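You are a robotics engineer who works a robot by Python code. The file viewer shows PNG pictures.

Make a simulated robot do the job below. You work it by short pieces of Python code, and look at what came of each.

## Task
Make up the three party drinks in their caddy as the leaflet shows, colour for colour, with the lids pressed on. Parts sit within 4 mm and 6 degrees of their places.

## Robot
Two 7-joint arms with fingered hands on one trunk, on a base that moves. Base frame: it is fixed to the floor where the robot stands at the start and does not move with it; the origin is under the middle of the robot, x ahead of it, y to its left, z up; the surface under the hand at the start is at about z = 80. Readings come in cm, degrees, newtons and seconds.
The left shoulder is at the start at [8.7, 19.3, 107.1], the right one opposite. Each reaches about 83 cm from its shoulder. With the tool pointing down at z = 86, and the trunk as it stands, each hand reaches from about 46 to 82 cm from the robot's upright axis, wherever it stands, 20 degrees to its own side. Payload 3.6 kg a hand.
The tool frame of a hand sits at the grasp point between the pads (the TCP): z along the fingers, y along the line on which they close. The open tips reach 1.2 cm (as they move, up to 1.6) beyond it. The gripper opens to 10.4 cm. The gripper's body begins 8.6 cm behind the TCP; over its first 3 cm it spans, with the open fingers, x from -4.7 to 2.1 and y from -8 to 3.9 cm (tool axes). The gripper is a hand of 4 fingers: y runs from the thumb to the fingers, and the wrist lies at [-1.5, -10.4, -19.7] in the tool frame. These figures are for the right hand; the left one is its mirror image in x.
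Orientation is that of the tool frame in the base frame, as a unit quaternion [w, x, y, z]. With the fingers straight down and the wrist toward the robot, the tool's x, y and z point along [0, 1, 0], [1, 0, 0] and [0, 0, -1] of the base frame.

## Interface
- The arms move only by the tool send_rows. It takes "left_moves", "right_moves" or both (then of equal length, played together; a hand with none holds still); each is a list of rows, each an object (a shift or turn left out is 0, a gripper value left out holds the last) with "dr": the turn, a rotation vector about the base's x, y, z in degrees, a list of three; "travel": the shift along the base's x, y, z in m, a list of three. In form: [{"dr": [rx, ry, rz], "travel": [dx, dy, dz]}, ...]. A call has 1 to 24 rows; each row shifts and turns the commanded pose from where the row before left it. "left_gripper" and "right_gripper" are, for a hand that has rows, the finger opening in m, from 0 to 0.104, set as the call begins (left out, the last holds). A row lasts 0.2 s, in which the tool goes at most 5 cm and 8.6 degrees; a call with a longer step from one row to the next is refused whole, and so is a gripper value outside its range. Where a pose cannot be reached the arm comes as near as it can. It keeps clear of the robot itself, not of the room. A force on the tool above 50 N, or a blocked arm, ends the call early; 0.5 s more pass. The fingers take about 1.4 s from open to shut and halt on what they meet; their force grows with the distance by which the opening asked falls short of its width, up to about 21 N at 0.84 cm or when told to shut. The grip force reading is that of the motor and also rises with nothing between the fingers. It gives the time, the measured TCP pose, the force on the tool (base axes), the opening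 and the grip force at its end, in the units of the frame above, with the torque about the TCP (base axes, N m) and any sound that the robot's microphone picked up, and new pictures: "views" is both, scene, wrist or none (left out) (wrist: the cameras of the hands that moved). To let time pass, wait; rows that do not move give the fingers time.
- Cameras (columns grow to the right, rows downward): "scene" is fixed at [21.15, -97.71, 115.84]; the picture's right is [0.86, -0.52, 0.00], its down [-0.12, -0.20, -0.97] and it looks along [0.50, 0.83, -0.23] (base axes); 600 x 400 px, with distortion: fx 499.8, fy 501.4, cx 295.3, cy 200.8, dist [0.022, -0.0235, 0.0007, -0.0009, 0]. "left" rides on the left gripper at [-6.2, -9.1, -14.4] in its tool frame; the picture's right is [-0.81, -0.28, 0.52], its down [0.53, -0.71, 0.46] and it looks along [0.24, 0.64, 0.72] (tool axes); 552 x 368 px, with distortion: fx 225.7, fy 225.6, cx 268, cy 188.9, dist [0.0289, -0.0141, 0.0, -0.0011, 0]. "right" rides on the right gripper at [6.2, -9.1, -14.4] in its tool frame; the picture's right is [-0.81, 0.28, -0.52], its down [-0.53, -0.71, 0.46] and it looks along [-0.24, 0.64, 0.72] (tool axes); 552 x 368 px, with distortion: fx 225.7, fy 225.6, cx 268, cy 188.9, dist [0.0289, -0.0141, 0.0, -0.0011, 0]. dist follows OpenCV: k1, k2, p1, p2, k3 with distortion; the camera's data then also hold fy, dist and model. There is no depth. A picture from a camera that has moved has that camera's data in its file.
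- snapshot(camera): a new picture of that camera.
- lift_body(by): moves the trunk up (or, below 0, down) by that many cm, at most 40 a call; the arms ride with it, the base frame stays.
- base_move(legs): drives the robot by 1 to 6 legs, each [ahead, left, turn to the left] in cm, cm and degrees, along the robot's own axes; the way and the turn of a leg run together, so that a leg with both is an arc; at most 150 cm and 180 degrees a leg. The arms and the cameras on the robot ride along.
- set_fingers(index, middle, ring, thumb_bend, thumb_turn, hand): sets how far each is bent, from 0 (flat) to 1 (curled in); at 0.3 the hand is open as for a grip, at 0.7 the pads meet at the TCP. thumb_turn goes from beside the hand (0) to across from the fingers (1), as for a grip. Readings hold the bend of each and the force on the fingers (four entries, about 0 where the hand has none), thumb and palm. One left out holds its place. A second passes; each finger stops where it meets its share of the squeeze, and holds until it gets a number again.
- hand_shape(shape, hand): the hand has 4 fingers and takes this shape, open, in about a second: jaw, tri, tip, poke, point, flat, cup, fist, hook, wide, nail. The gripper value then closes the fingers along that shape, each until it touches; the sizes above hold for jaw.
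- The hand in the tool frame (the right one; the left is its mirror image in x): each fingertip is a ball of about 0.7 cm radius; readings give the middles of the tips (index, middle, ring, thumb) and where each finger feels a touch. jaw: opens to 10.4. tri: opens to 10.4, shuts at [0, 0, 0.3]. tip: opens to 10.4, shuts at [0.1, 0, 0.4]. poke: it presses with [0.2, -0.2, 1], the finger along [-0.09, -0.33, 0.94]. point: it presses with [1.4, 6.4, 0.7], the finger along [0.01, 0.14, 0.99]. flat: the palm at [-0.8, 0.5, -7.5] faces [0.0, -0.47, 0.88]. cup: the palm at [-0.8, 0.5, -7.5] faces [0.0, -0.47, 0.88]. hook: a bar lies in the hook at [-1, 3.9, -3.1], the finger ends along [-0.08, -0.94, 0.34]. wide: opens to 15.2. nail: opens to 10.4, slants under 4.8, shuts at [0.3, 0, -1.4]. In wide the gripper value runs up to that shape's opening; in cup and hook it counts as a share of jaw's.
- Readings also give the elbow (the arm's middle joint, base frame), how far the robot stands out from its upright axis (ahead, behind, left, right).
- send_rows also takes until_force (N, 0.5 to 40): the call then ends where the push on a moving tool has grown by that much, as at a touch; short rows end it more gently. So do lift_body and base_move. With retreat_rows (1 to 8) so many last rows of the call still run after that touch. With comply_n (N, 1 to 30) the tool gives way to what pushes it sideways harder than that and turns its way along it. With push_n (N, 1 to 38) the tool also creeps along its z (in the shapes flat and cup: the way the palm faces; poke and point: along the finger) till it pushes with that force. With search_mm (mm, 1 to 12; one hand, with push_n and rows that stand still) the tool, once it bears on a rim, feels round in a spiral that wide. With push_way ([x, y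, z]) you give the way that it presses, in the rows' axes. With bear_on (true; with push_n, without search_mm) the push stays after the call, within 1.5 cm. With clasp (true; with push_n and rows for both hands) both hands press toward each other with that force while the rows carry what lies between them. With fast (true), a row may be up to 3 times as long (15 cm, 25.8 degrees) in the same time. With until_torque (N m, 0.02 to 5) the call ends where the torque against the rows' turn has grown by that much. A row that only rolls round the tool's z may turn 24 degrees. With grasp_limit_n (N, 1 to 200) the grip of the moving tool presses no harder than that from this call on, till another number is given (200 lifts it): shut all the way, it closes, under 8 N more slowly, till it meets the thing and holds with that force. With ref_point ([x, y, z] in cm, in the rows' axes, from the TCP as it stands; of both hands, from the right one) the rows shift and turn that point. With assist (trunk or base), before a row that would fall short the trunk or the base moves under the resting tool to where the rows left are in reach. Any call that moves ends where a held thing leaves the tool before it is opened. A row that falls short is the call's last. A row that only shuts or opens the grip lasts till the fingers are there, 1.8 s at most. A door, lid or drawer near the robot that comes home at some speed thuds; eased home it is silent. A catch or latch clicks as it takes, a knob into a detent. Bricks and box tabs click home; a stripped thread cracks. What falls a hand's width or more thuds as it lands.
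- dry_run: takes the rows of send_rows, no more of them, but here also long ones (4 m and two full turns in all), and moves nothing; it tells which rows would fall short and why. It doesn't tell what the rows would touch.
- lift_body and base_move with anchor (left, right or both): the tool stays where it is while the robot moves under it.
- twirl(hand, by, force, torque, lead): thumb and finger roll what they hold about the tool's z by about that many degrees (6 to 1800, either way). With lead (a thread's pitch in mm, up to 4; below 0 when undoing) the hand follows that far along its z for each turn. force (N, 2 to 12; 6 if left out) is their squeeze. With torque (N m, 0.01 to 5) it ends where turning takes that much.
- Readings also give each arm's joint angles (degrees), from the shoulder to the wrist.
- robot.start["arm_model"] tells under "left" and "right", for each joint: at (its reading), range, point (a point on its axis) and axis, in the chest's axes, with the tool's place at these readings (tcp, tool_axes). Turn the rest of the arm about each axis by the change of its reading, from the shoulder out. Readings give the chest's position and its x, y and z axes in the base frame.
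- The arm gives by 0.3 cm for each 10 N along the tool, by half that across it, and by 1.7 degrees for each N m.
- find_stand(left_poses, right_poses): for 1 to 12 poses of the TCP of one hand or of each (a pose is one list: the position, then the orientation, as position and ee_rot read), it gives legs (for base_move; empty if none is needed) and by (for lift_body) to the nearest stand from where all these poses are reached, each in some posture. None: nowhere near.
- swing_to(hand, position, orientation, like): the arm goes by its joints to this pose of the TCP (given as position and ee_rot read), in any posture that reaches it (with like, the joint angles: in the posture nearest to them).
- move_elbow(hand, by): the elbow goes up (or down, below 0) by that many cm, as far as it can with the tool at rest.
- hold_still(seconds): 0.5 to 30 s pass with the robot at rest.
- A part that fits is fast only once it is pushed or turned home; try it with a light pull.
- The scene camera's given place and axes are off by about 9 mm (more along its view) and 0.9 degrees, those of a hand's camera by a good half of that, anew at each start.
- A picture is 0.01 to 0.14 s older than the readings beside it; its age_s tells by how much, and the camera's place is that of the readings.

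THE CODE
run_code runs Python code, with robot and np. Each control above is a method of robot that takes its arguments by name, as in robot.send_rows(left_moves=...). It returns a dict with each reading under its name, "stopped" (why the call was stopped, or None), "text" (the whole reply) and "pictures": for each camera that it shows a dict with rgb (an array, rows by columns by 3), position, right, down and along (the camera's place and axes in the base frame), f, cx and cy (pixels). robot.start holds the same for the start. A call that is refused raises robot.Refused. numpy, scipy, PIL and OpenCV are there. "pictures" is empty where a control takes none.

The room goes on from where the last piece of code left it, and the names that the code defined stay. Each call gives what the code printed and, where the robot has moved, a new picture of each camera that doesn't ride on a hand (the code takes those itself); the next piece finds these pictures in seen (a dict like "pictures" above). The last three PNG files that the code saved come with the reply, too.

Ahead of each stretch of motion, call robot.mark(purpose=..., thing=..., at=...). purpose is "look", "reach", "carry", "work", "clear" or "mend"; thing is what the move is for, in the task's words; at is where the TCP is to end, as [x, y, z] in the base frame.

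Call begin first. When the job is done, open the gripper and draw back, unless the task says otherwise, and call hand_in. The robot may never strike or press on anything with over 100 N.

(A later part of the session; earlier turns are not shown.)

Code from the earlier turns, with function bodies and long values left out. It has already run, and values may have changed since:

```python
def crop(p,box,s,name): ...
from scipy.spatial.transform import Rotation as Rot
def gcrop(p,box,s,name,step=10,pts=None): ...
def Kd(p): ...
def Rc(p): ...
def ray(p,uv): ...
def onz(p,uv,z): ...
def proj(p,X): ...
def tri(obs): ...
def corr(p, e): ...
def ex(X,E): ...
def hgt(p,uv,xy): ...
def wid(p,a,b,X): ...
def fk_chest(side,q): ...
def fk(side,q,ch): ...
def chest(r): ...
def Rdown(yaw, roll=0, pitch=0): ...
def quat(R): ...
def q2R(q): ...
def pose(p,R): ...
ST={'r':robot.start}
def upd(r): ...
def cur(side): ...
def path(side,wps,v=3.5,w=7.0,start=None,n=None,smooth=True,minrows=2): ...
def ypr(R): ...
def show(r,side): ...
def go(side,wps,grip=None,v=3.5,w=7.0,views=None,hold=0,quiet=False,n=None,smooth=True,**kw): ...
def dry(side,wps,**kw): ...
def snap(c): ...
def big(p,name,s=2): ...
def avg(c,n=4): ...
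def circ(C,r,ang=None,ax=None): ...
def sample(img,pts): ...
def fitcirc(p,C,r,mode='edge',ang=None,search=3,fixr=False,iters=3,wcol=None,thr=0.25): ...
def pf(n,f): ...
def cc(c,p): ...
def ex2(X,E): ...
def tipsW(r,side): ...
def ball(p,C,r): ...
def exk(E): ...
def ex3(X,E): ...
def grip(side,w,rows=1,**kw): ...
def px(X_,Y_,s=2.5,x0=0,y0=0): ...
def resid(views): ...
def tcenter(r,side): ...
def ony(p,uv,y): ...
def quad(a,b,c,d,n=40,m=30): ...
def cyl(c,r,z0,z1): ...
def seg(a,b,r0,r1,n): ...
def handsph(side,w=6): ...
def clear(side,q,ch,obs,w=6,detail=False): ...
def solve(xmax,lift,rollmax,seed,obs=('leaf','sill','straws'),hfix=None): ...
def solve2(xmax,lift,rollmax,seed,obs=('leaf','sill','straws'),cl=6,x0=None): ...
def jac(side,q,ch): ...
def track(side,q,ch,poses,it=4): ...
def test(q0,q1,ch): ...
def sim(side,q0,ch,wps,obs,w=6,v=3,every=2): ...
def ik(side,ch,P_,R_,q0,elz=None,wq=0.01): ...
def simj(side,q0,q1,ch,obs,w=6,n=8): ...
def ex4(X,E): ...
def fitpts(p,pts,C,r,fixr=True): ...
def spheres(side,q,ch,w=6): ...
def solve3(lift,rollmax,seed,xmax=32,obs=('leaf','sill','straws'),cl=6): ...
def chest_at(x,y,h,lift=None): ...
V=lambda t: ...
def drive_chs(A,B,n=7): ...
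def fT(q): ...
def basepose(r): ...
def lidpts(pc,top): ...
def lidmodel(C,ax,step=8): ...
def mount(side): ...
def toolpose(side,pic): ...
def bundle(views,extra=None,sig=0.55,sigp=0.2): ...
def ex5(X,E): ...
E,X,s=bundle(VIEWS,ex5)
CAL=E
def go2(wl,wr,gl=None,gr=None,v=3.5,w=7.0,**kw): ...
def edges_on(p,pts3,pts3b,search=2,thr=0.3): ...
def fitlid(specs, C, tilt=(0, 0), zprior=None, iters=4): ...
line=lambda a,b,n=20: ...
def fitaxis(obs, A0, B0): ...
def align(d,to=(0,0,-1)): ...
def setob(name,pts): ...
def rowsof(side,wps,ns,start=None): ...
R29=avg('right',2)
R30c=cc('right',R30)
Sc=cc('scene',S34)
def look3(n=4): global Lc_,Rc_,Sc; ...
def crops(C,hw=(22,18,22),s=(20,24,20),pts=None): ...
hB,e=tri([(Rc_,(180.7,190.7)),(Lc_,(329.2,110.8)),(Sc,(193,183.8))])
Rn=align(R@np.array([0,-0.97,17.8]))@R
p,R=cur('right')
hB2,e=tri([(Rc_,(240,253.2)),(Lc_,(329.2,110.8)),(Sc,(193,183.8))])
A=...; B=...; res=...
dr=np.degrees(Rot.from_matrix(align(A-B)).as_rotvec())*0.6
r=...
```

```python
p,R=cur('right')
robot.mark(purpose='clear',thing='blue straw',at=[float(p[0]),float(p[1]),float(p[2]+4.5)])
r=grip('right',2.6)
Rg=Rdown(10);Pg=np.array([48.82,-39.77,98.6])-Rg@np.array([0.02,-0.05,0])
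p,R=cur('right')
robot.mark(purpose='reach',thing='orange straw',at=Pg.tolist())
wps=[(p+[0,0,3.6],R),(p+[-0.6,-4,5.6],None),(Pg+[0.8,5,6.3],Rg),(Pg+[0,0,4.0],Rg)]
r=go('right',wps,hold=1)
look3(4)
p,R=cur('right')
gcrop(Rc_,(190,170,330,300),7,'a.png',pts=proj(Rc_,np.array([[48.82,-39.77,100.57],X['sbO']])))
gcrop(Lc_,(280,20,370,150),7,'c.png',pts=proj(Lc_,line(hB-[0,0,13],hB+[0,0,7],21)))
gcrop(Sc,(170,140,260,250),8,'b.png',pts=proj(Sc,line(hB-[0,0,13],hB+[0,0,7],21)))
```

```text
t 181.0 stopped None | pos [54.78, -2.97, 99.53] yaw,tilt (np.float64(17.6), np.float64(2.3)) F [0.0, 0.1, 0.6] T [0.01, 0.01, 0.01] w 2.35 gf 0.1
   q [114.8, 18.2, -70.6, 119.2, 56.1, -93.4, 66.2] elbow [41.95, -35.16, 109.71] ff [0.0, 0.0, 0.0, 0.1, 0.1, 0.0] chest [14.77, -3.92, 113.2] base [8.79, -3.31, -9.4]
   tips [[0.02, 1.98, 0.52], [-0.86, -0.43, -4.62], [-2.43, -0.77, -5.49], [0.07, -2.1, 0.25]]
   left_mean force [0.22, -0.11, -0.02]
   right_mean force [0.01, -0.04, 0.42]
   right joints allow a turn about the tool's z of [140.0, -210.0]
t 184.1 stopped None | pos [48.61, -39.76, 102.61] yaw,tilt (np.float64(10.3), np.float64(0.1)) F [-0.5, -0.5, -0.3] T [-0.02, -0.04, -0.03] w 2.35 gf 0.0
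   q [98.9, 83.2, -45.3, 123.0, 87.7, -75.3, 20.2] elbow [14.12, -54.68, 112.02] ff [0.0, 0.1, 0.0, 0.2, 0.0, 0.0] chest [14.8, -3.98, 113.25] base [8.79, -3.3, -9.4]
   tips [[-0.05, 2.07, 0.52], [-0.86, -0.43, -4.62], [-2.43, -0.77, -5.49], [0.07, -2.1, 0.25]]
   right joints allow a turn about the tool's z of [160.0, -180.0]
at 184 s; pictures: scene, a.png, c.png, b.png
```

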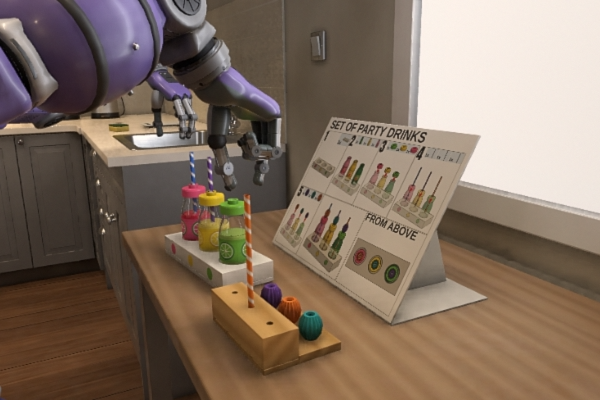

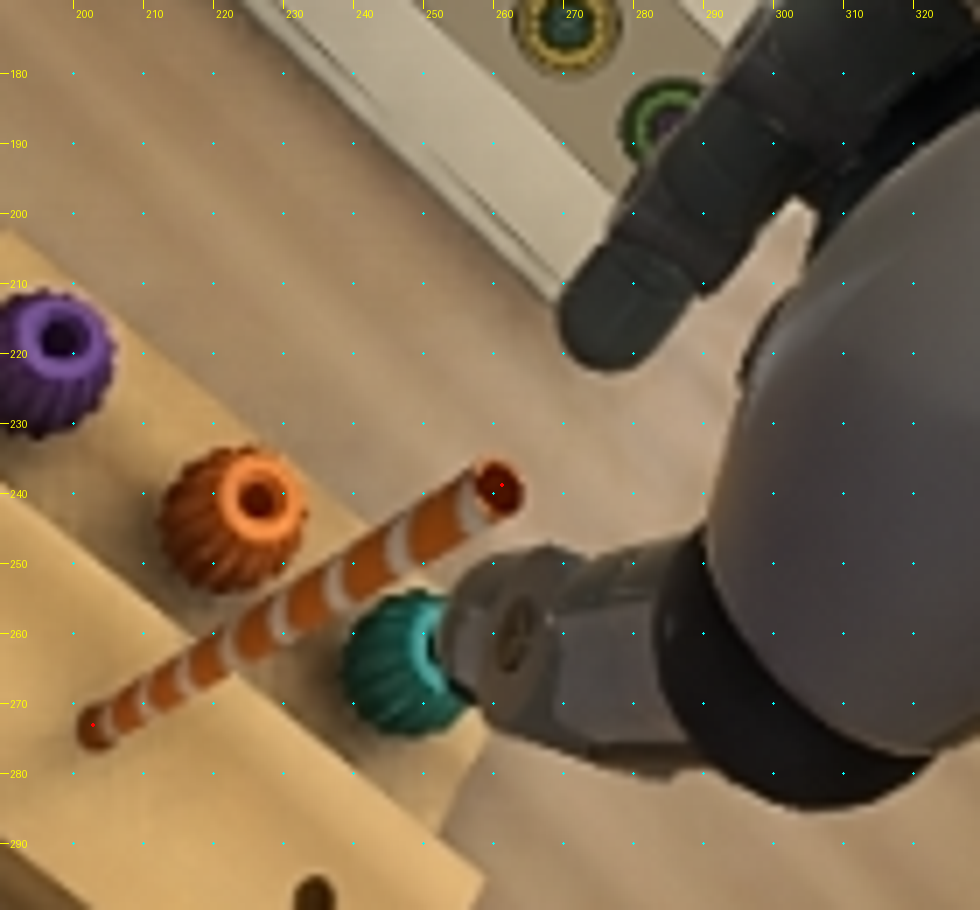

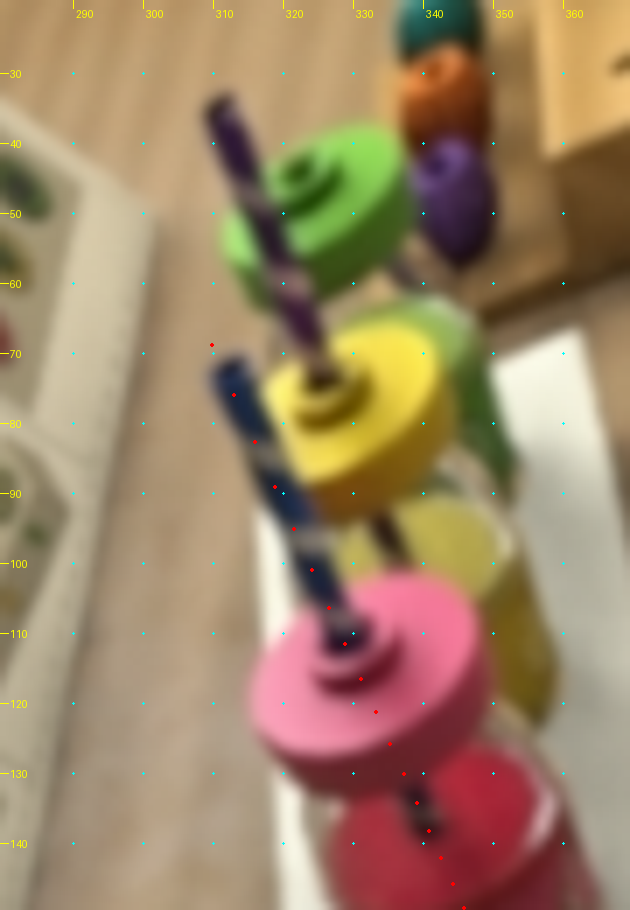

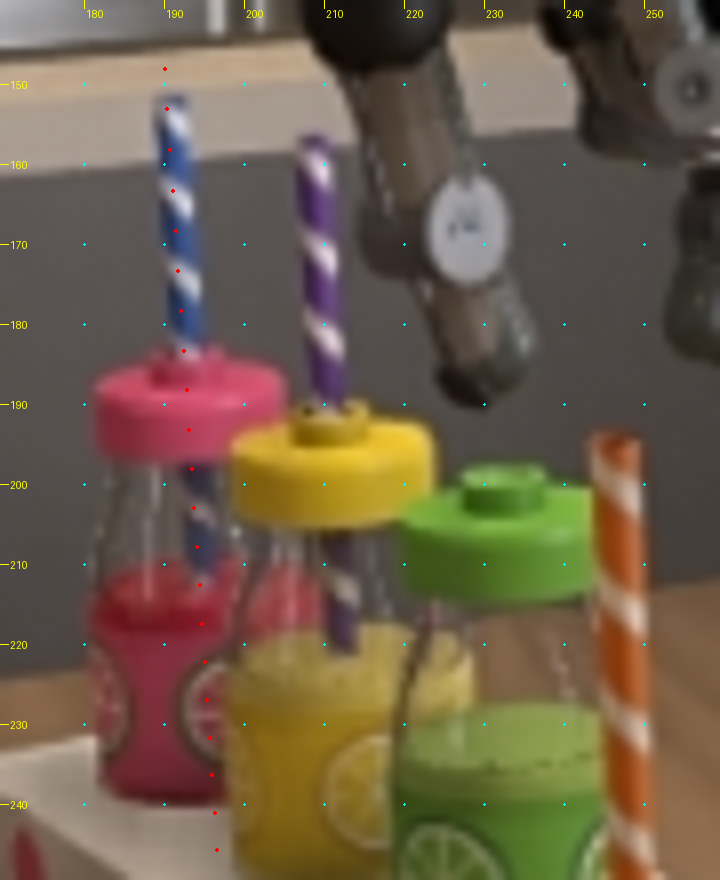

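```python
print(CAL)
def toolcam(pic,side='right'):
    # picture re-expressed in the tool frame with the fixed mount (no pose noise)
    q=dict(pic);q.update(MOUNT[side]);return cc(side,q)
# average mount from stored pictures: given values
p,R=cur('right')
raw=snap('right')
print(R.T@(np.array(raw['position'])-p),[ (R.T@np.array(raw[k])).round(4) for k in('right','down','along')])
print(onz(Rc_,(260.6,239.3),100.57),R.T@(onz(Rc_,(260.6,239.3),100.57)-p))
```

```text
{'scene': array([ 0.67,  0.36,  1.64, -0.53, -0.49,  0.87]), 'left': array([0.19, 0.06, 0.18, 0.03, 0.31, 0.19]), 'right': array([-0.35, -0.08,  0.09,  0.15, -0.02, -0.43])}
[  6.09  -9.03 -14.33] [array([-0.81,  0.27, -0.51]), array([-0.53, -0.71,  0.46]), array([-0.24,  0.64,  0.73])]
[ 48.74 -39.75 100.57] [-0.01  0.13  2.04]
at 184 s; pictures: none, as the robot has not moved
```

```python
Mr=np.array([[-0.81,0.28,-0.52],[-0.53,-0.71,0.46],[-0.24,0.64,0.72]]).T
U,_,Vt=np.linalg.svd(Mr);Mr=U@Vt
p,R=cur('right')
MOUNT={'right':dict(position=np.array([6.2,-9.1,-14.4]),right=Mr[:,0],down=Mr[:,1],along=Mr[:,2])}
tc=toolcam(raw);t=onz(tc,(260.6,239.3),2.04);print(t)
# purple reference: top at (286.4,225.5) gave a centred pinch
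print(onz(tc,(286.4,225.5),-1.9))
d=R@np.array([0.0,0.15,0])
rows=[{'travel':[d[0]/200,d[1]/200,-0.007]},{'travel':[d[0]/200,d[1]/200,-0.014]},{'travel':[0,0,-0.013]},{'travel':[0,0,-0.006]},{'travel':[0,0,0]}]
r=upd(robot.send_rows(right_moves=rows));show(r,'right')
Rc_=avg('right',3)
gcrop(Rc_,(220,170,340,280),9,'a.png',pts=[(286.4,225.5)])
```

```text
[0.07 0.19 2.04]
[ 0.11 -0.03 -1.9 ]
t 185.2 stopped None | pos [48.81, -39.82, 98.63] yaw,tilt (np.float64(10.3), np.float64(0.1)) F [0.6, 0.4, -0.6] T [-0.01, -0.02, 0.04] w 2.35 gf 0.1
   q [93.3, 85.4, -48.3, 125.1, 83.6, -67.7, 20.9] elbow [13.2, -54.85, 111.91] ff [0.0, 0.0, 0.0, 0.0, 0.2, 0.0] chest [14.79, -3.98, 113.25] base [8.79, -3.31, -9.4]
   tips [[-0.05, 2.07, 0.52], [-0.86, -0.43, -4.62], [-2.43, -0.77, -5.49], [0.07, -2.1, 0.25]]
   right joints allow a turn about the tool's z of [150.0, -190.0]
at 185 s; pictures: scene, a.png
```

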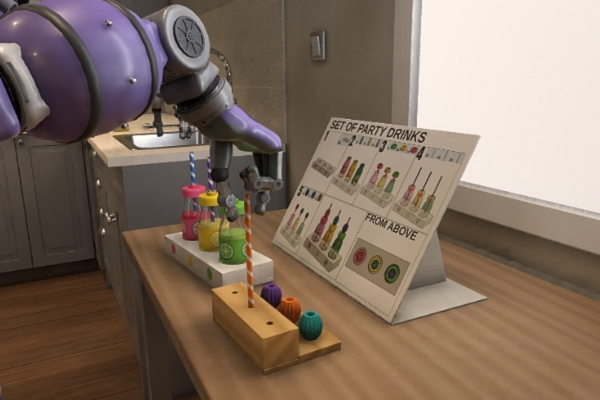

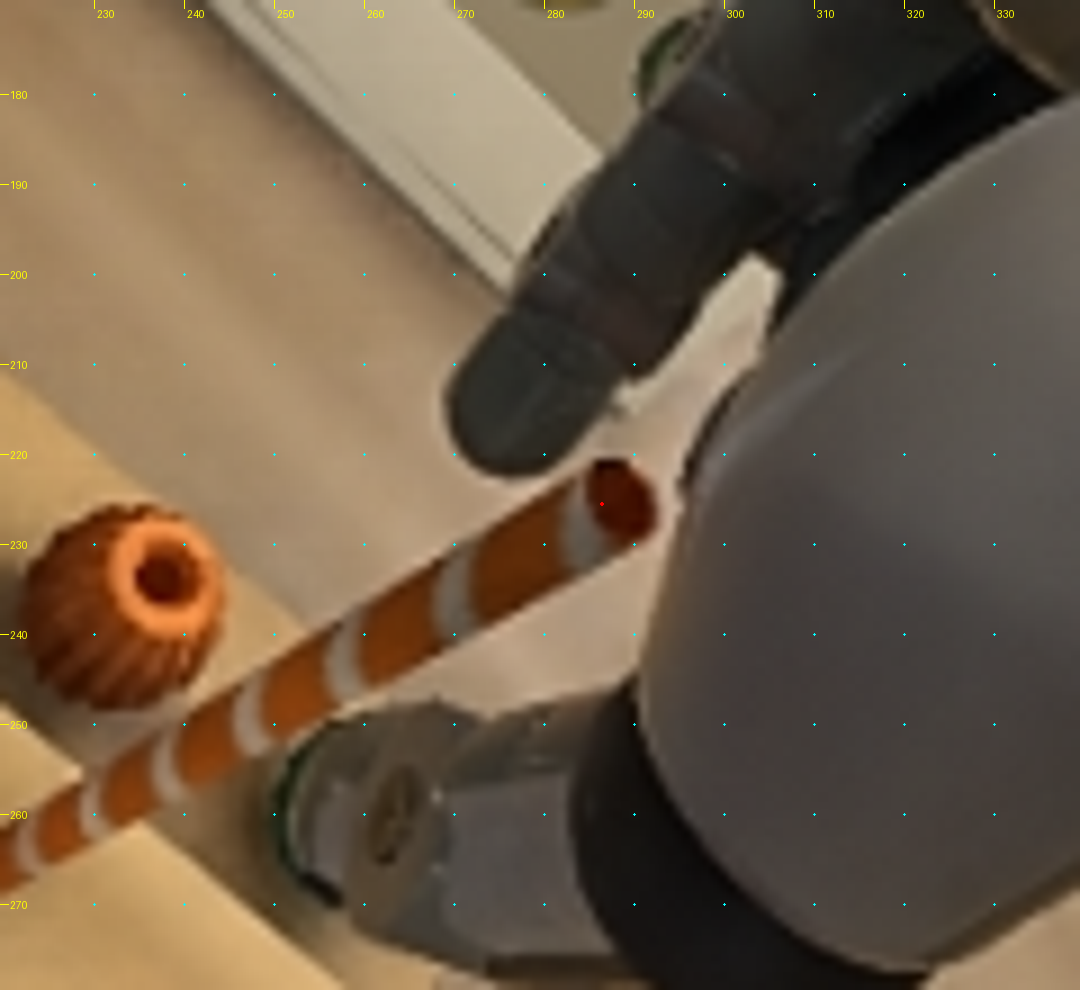

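```python
r=grip('right',0,grasp_limit_n=4)
ff=r['right_finger forces']
if ff[0]>2.5 and ff[4]>2.5 and abs(r['right_touch'][0][0])<0.35:
    robot.mark(purpose='carry',thing='orange straw',at=[55.66,-19.1,99.4])
    rows=[{'travel':[0,0,z/100]} for z in (0.6,1.2,1.6,1.8)]+[{'travel':[x/100,y/100,z/100]} for x,y,z in ((0.3,0.4,2.0),(1.0,1.6,2.2),(1.2,2.2,1.8),(0.6,1.2,0.8))]
    r=upd(robot.send_rows(right_moves=rows));show(r,'right')
    look3(4)
    p,R=cur('right');ax=line(p+R@[0,0,-1.93],p+R@[0,0,17.77],11)
    gcrop(Rc_,(180,190,320,300),8,'a.png',pts=proj(Rc_,ax))
    gcrop(Sc,(200,70,300,260),5,'b.png',pts=proj(Sc,ax))
```

```text
t 186.7 stopped None | pos [48.85, -39.83, 98.67] yaw,tilt (np.float64(10.3), np.float64(0.1)) F [-0.4, -0.2, -0.4] T [-0.01, 0.03, 0.01] w 0.0 gf 3.1
   q [93.4, 85.3, -48.3, 125.0, 83.6, -67.8, 20.9] elbow [13.2, -54.85, 111.91] ff [4.5, 0.1, 0.0, 0.0, 4.5, 0.0] chest [14.8, -3.98, 113.25] base [8.79, -3.31, -9.4]
   tips [[0.17, 0.5, 0.4], [-0.71, -0.42, -5.23], [-2.43, -0.71, -5.93], [-0.12, -1.29, 0.27]]
   left_mean force [-0.03, 0.05, 0.22]
   right_mean force [0.23, 0.24, 0.1]
   right_touch [[-0.05, 0.02, 0.49], None, None, [-0.03, -0.67, 0.21]]
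   right joints allow a turn about the tool's z of [150.0, -190.0]
t 188.7 stopped None | pos [52.1, -34.24, 110.79] yaw,tilt (np.float64(10.2), np.float64(0.3)) F [0.0, -0.4, 0.7] T [0.01, 0.0, 0.01] w 0.0 gf 3.1
   q [115.9, 62.9, -45.4, 115.3, 85.6, -95.3, 29.3] elbow [24.68, -52.37, 112.67] ff [4.3, 0.0, 0.0, 0.0, 4.0, 0.1] chest [14.7, -3.92, 113.21] base [8.79, -3.31, -9.4]
   tips [[0.14, 0.38, 0.32], [-0.79, -0.34, -5.31], [-2.56, -0.62, -6.22], [-0.03, -1.38, 0.28]]
   right_touch [[-0.02, -0.08, 0.39], None, None, [-0.24, -0.85, 0.34]]
   right joints allow a turn about the tool's z of [120.0, -140.0]
at 189 s; pictures: scene, a.png, b.png
```

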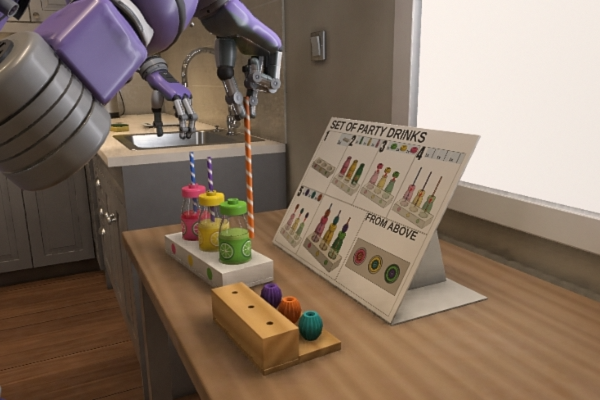

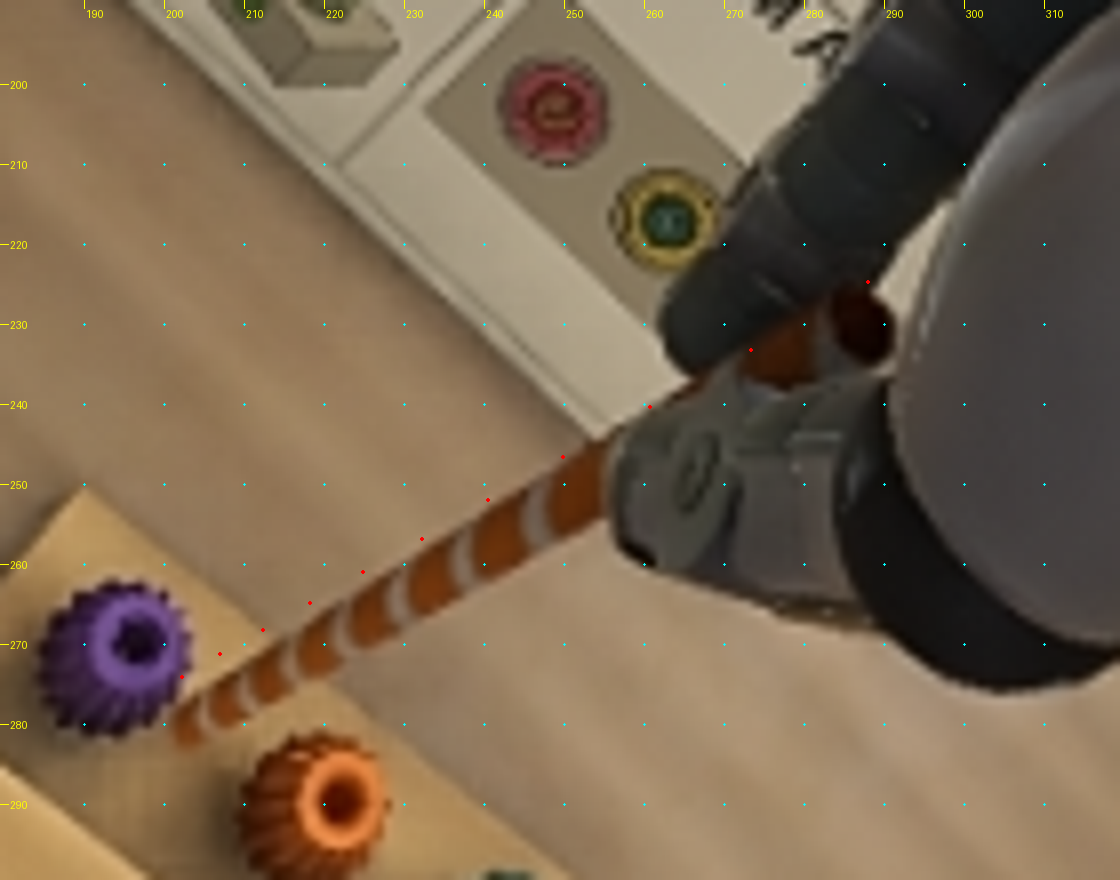

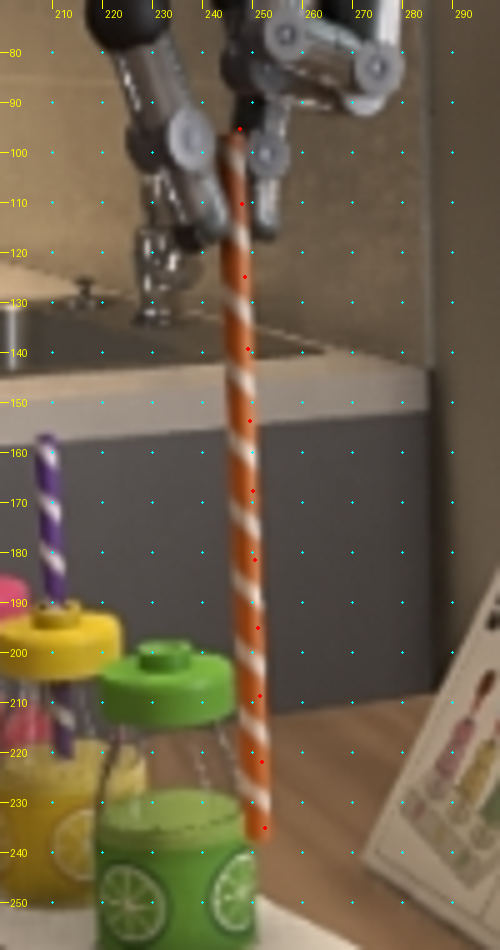

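```python
p,R=cur('right')
tip,e=tri([(Rc_,(202.7,280.3)),(Sc,(251.3,237.5))]);print(tip,e)
A,B,res=fitaxis([(Rc_,[(202.7,280.3),(251,250.3),(287.3,229.7)]),(Sc,[(251.3,237.5),(247,125),(246,97)])],tip,p.copy())
print(A,B,res,np.degrees(np.arctan2(np.linalg.norm((A-B)[:2]),B[2]-A[2])))
gT=R.T@(B-p);tipT=R.T@(A-p);print(gT,tipT)
R0_=Rdown(15);Rn=align(R0_@(tipT-gT))@R0_
Hg=np.array([55.64,-19.12,94.8])
Pn=Hg+[0,0,0.9]-Rn@tipT;print(Pn,ypr(Rn))
wps=[(Pn+[-1,-6.5,0.6],Rn),(Pn,Rn)]
setob('sB',np.r_[line([54.35,-2.65,94],[54.35,-2.65,101.2]),line([54.9,-10.8,94],[54.9,-10.8,101.2])])
sim('right',np.array(ST['r']['right_joint angles']),chest(ST['r']),wps+[(Pn-[0,0,14.5],Rn)],['sB'],w=1,every=4)
r=go('right',wps,v=3,hold=1)
look3();p,R=cur('right')
crops(Hg,pts=np.array([Hg,p+R@tipT]))
```

```text
[ 51.57 -34.74  92.89] [array([ 0.2, -0.2]), array([-0.2,  0.1])]
[ 51.6  -34.75  92.89] [ 51.8  -34.41 110.79] [-0.01  0.05 -0.04 -0.    0.01 -0.  ] 1.2548120469964326
[-0.11 -0.33 -0.  ] [-0.49 -0.56 17.9 ]
[ 55.93 -18.93 113.61] (np.float64(15.0), np.float64(1.4))
0 [ 52. -34. 111.] err 0.0 [116.  63. -45. 115.  86. -95.  29.] el [ 25. -52. 113.] {'sB': (23.6, 0), 'table': (23.3, 34)}
4 [ 55. -25. 114.] err 0.0 [123.  47. -49. 110.  83. -99.  36.] el [ 32. -48. 115.] {'sB': (17.8, 0), 'table': (23.5, 32)}
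8 [ 56. -19. 111.] err 0.0 [122.  39. -53. 113.  77. -98.  45.] el [ 36. -45. 114.] {'sB': (11.5, 0), 'table': (23.6, 32)}
12 [ 56. -19.  99.] err 0.0 [107.  45. -60. 124.  64. -87.  48.] el [ 33. -47. 108.] {'sB': (6.6, 1), 'table': (19.2, 0)}
t 190.5 stopped None | pos [55.93, -18.96, 113.43] yaw,tilt (np.float64(14.8), np.float64(1.4)) F [0.8, -0.1, 0.1] T [0.03, 0.03, 0.0] w 0.0 gf 3.2
   q [125.6, 37.7, -53.6, 111.1, 79.4, -99.0, 44.9] elbow [35.9, -44.55, 116.06] ff [4.1, 0.0, 0.0, 0.1, 3.7, 0.0] chest [14.67, -3.93, 113.25] base [8.78, -3.31, -9.4]
   tips [[0.14, 0.38, 0.32], [-0.79, -0.34, -5.31], [-2.56, -0.62, -6.22], [-0.03, -1.23, 0.28]]
   right_touch [[0.06, -0.02, 0.41], None, None, [-0.12, -0.82, 0.29]]
   right joints allow a turn about the tool's z of [130.0, -120.0]
at 191 s; pictures: scene, a.png, b.png, c.png
```

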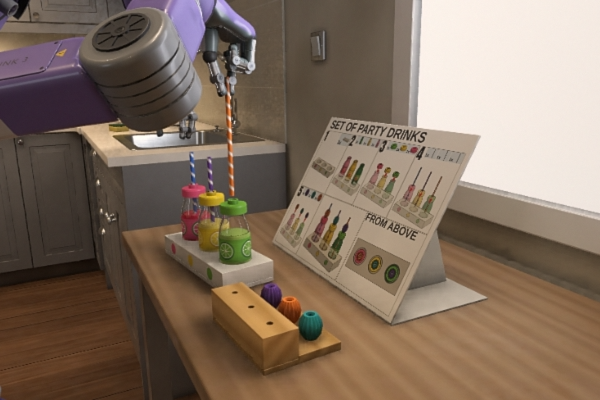

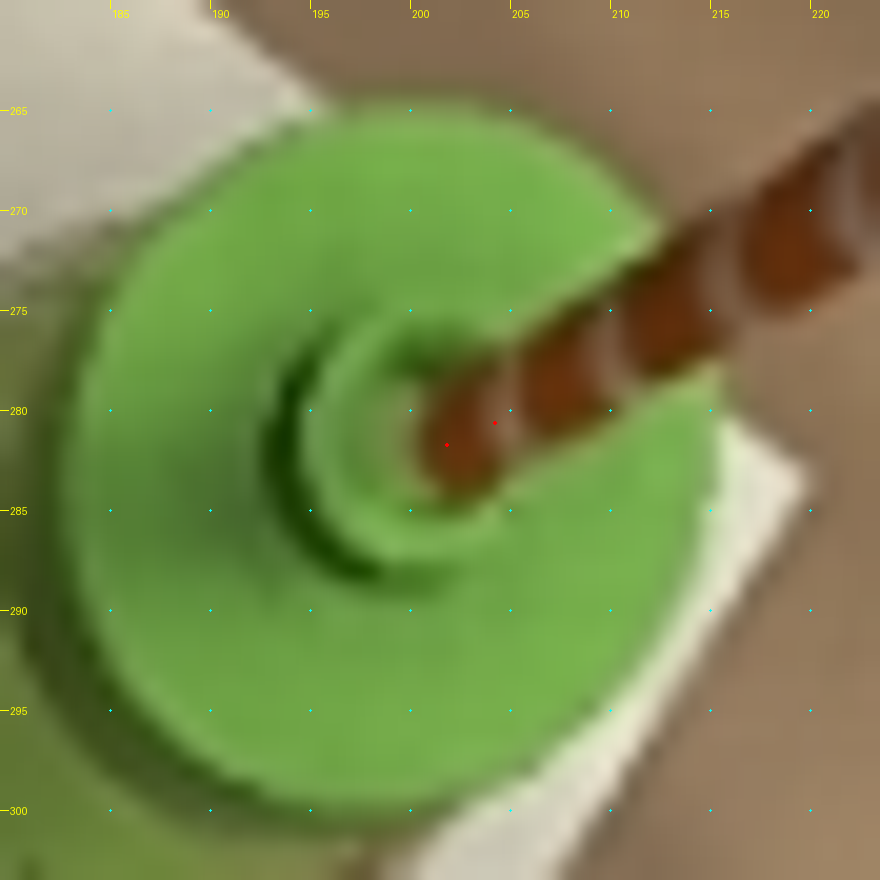

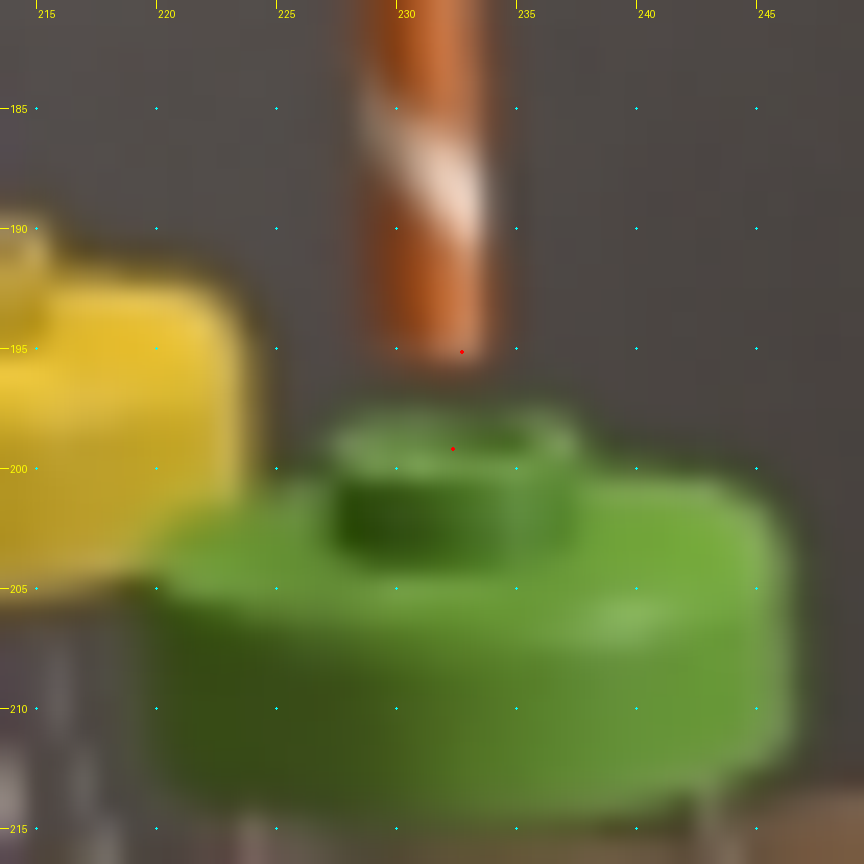

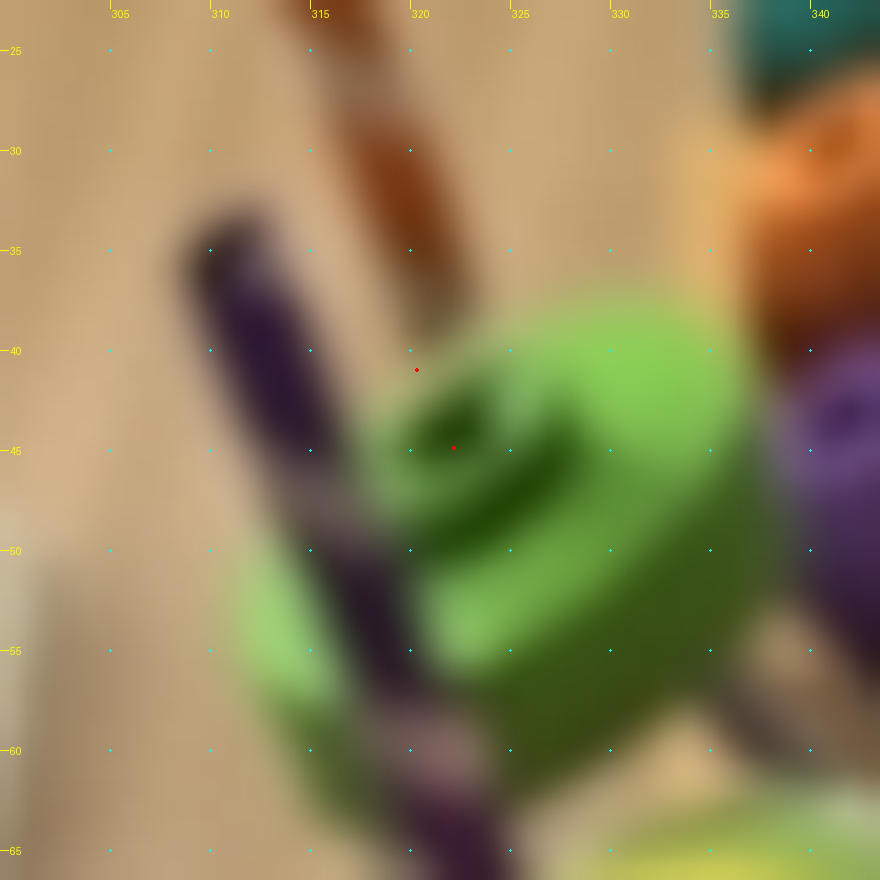

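```python
H3,e=tri([(Rc_,(201.0,281.0)),(Sc,(232.5,199.0)),(Lc_,(322.3,44.0))]);print(H3,e)
T3,e=tri([(Rc_,(202.5,281.6)),(Sc,(231.3,195.4)),(Lc_,(321.9,39.2))]);print(T3,e)
print(H3-T3)
gcrop(Sc,(205,80,255,210),8,'b.png',pts=proj(Sc,line(H3,H3+[0,0,18],19)))
gcrop(Lc_,(290,0,350,60),12,'c.png',pts=proj(Lc_,line(H3,H3+[0,0,12],13)))
gcrop(Rc_,(180,190,320,300),8,'a.png',pts=proj(Rc_,line(H3,H3+[0,0,20],21)))
```

```text
[ 55.62 -19.05  94.88] [array([0.5, 0.4]), array([-0.4, -0.3]), array([-0.2,  0.7])]
[ 55.43 -19.16  95.59] [array([0.3, 0.6]), array([-0.2, -0.5]), array([-0.1,  0.7])]
[ 0.19  0.11 -0.71]
at 191 s; pictures: b.png, c.png, a.png
```

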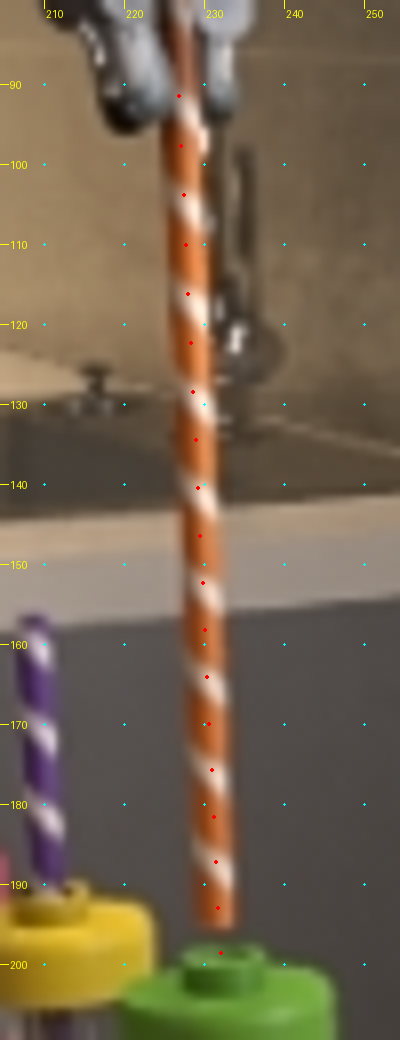

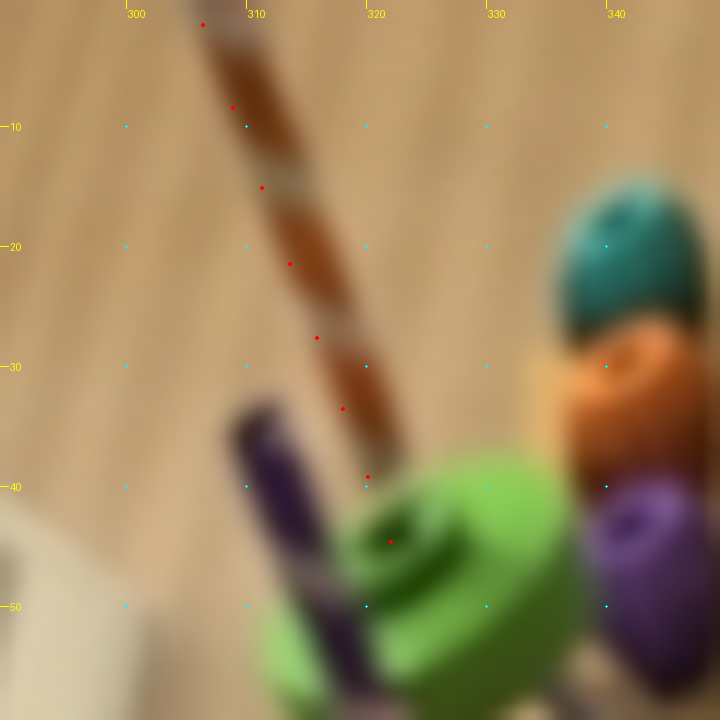

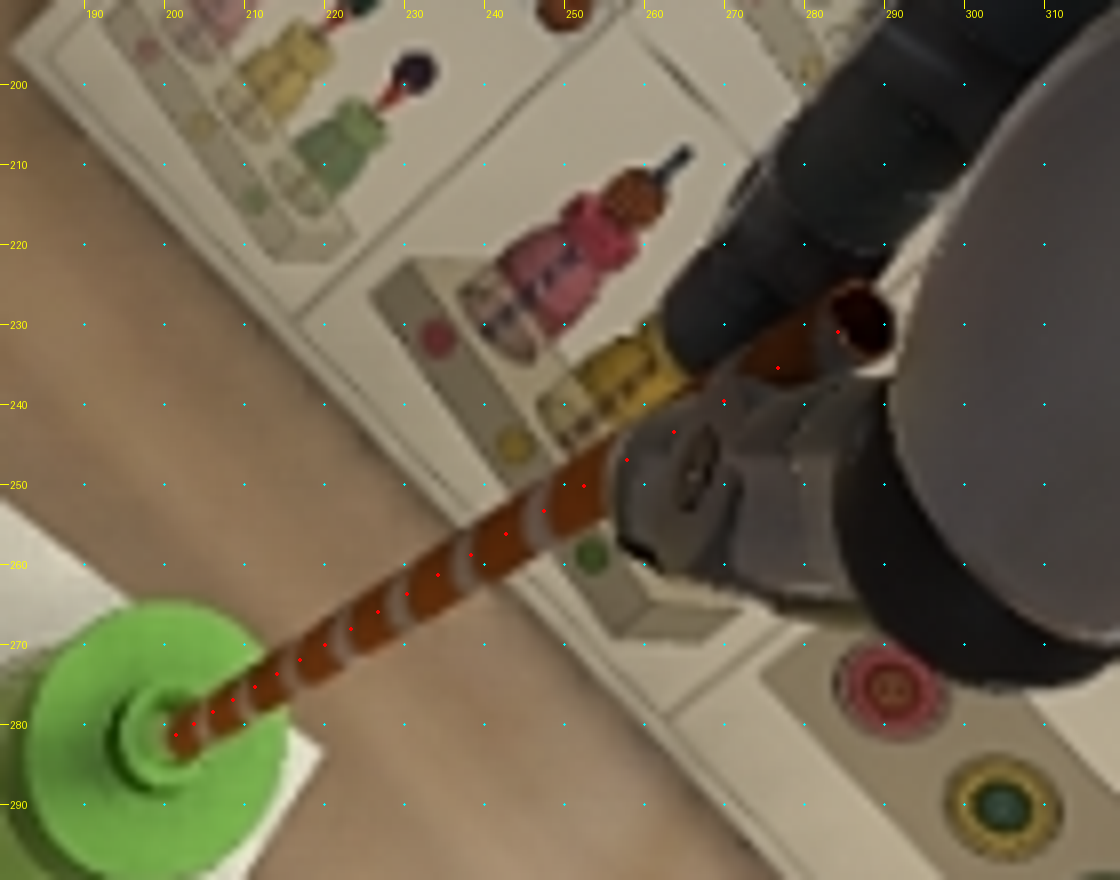

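```python
rows=[{'travel':[0.0008,0.0005,-0.001],'dr':[0.2,-0.36,0]},{'travel':[0,0,-0.003]},{'travel':[0,0,-0.004]},{'travel':[0,0,-0.005]}]+[{'travel':[0,0,-0.012]}]*10+[{'travel':[0,0,-0.004]}]+[{'travel':[0,0,-0.0015]}]*6
r=upd(robot.send_rows(right_moves=rows,until_force=2.0));show(r,'right')
look3()
gcrop(Rc_,(180,170,320,300),7,'a.png')
gcrop(Lc_,(280,0,370,130),7,'c.png',pts=proj(Lc_,line(H3-[0,0,13],H3+[0,0,7],21)))
gcrop(Sc,(175,130,265,260),7,'b.png',pts=proj(Sc,line(H3-[0,0,13],H3+[0,0,7],21)))
```

```text
t 197.9 stopped stopped in row 20 (right hand): the force on the tool changed by as much as was asked; the commanded pose now lies on the row's line, as far along as the tool got | pos [55.86, -18.95, 99.19] yaw,tilt (np.float64(14.9), np.float64(1.9)) F [-0.2, -0.7, 1.2] T [0.03, 0.03, 0.0] w 0.0 gf 3.4
   q [106.7, 44.6, -59.2, 124.0, 63.9, -86.7, 48.1] elbow [32.95, -46.75, 107.56] ff [4.3, 0.0, 0.0, 0.0, 3.9, 0.1] chest [14.67, -3.93, 113.25] base [8.79, -3.31, -9.4]
   tips [[0.14, 0.38, 0.32], [-0.79, -0.34, -5.31], [-2.56, -0.62, -6.22], [-0.03, -1.23, 0.28]]
   right_touch [[0.04, -0.05, 0.46], None, None, [-0.11, -0.67, 0.28]]
   right joints allow a turn about the tool's z of [150.0, -200.0]
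   stopped in row 20 (right hand) the force on the tool changed by as much as was asked; the commanded pose now lies on the row's line, as far along as the tool got
at 198 s; pictures: scene, a.png, c.png, b.png
```

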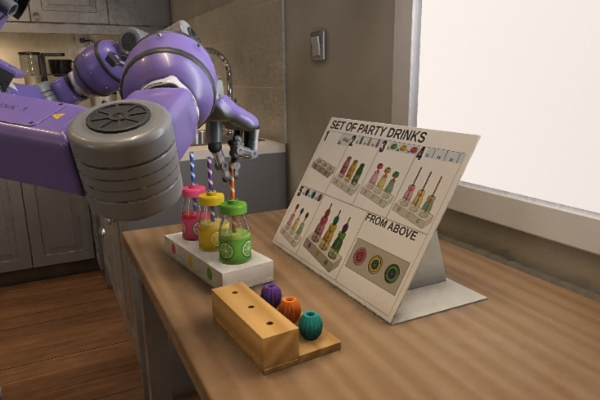

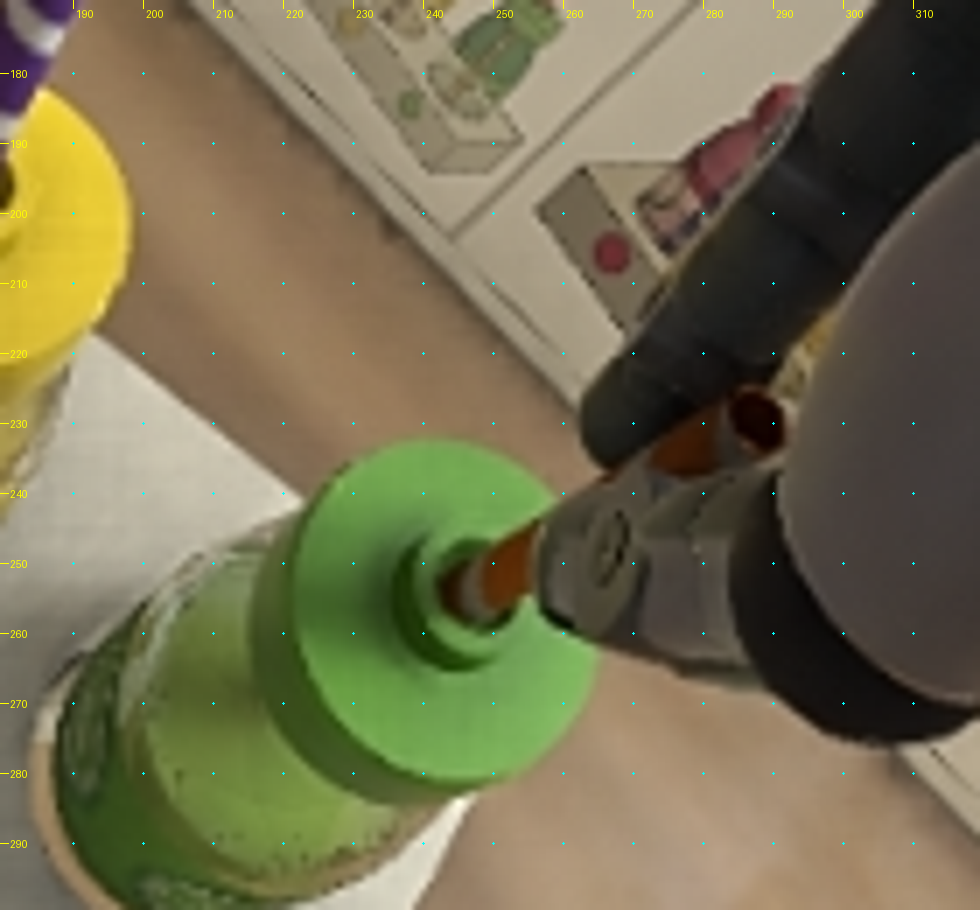

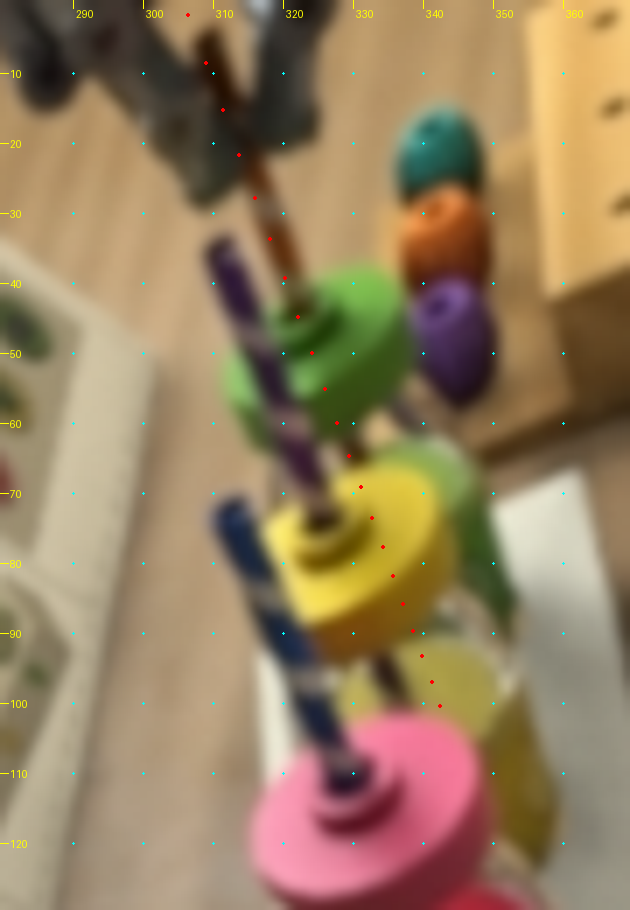

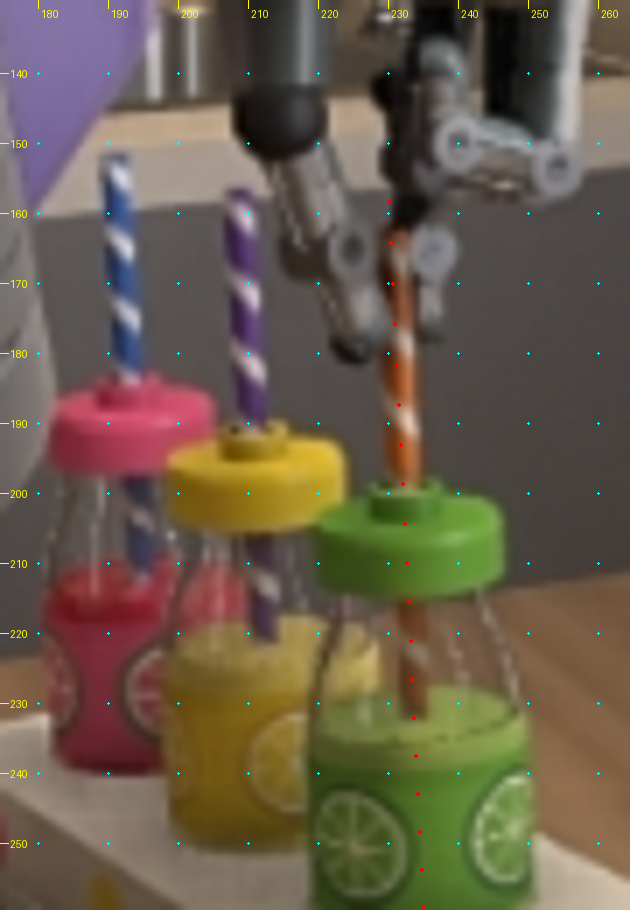

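```python
R29c=cc('right',R29)
for uv in [(233/2,413/2),(170/2,478/2),(427/2,601/2),(456/2,534/2)]:
    print(onz(R29c,(uv[0]-.25,uv[1]-.25),85).round(2))
for uv in [(290/2,372/2),(469/2,474/2)]:
    print(onz(R29c,(uv[0]-.25,uv[1]-.25),80.9).round(2))
gcrop(Sc,(245,272,345,362),10,'a.png',pts=proj(Sc,np.r_[[X['bP'],X['bO'],X['bT']],[X['bT']-[0,0,z] for z in (1,2,3,4)]]))
gcrop(R30c,(190,205,260,265),14,'b.png',step=5)
```

```text
[ 51.35 -31.51  85.  ]
[ 46.45 -31.48  85.  ]
[ 46.48 -48.3   85.  ]
[ 51.22 -48.32  85.  ]
[ 57.86 -31.52  80.9 ]
[ 57.94 -48.44  80.9 ]
at 198 s; pictures: a.png, b.png
```

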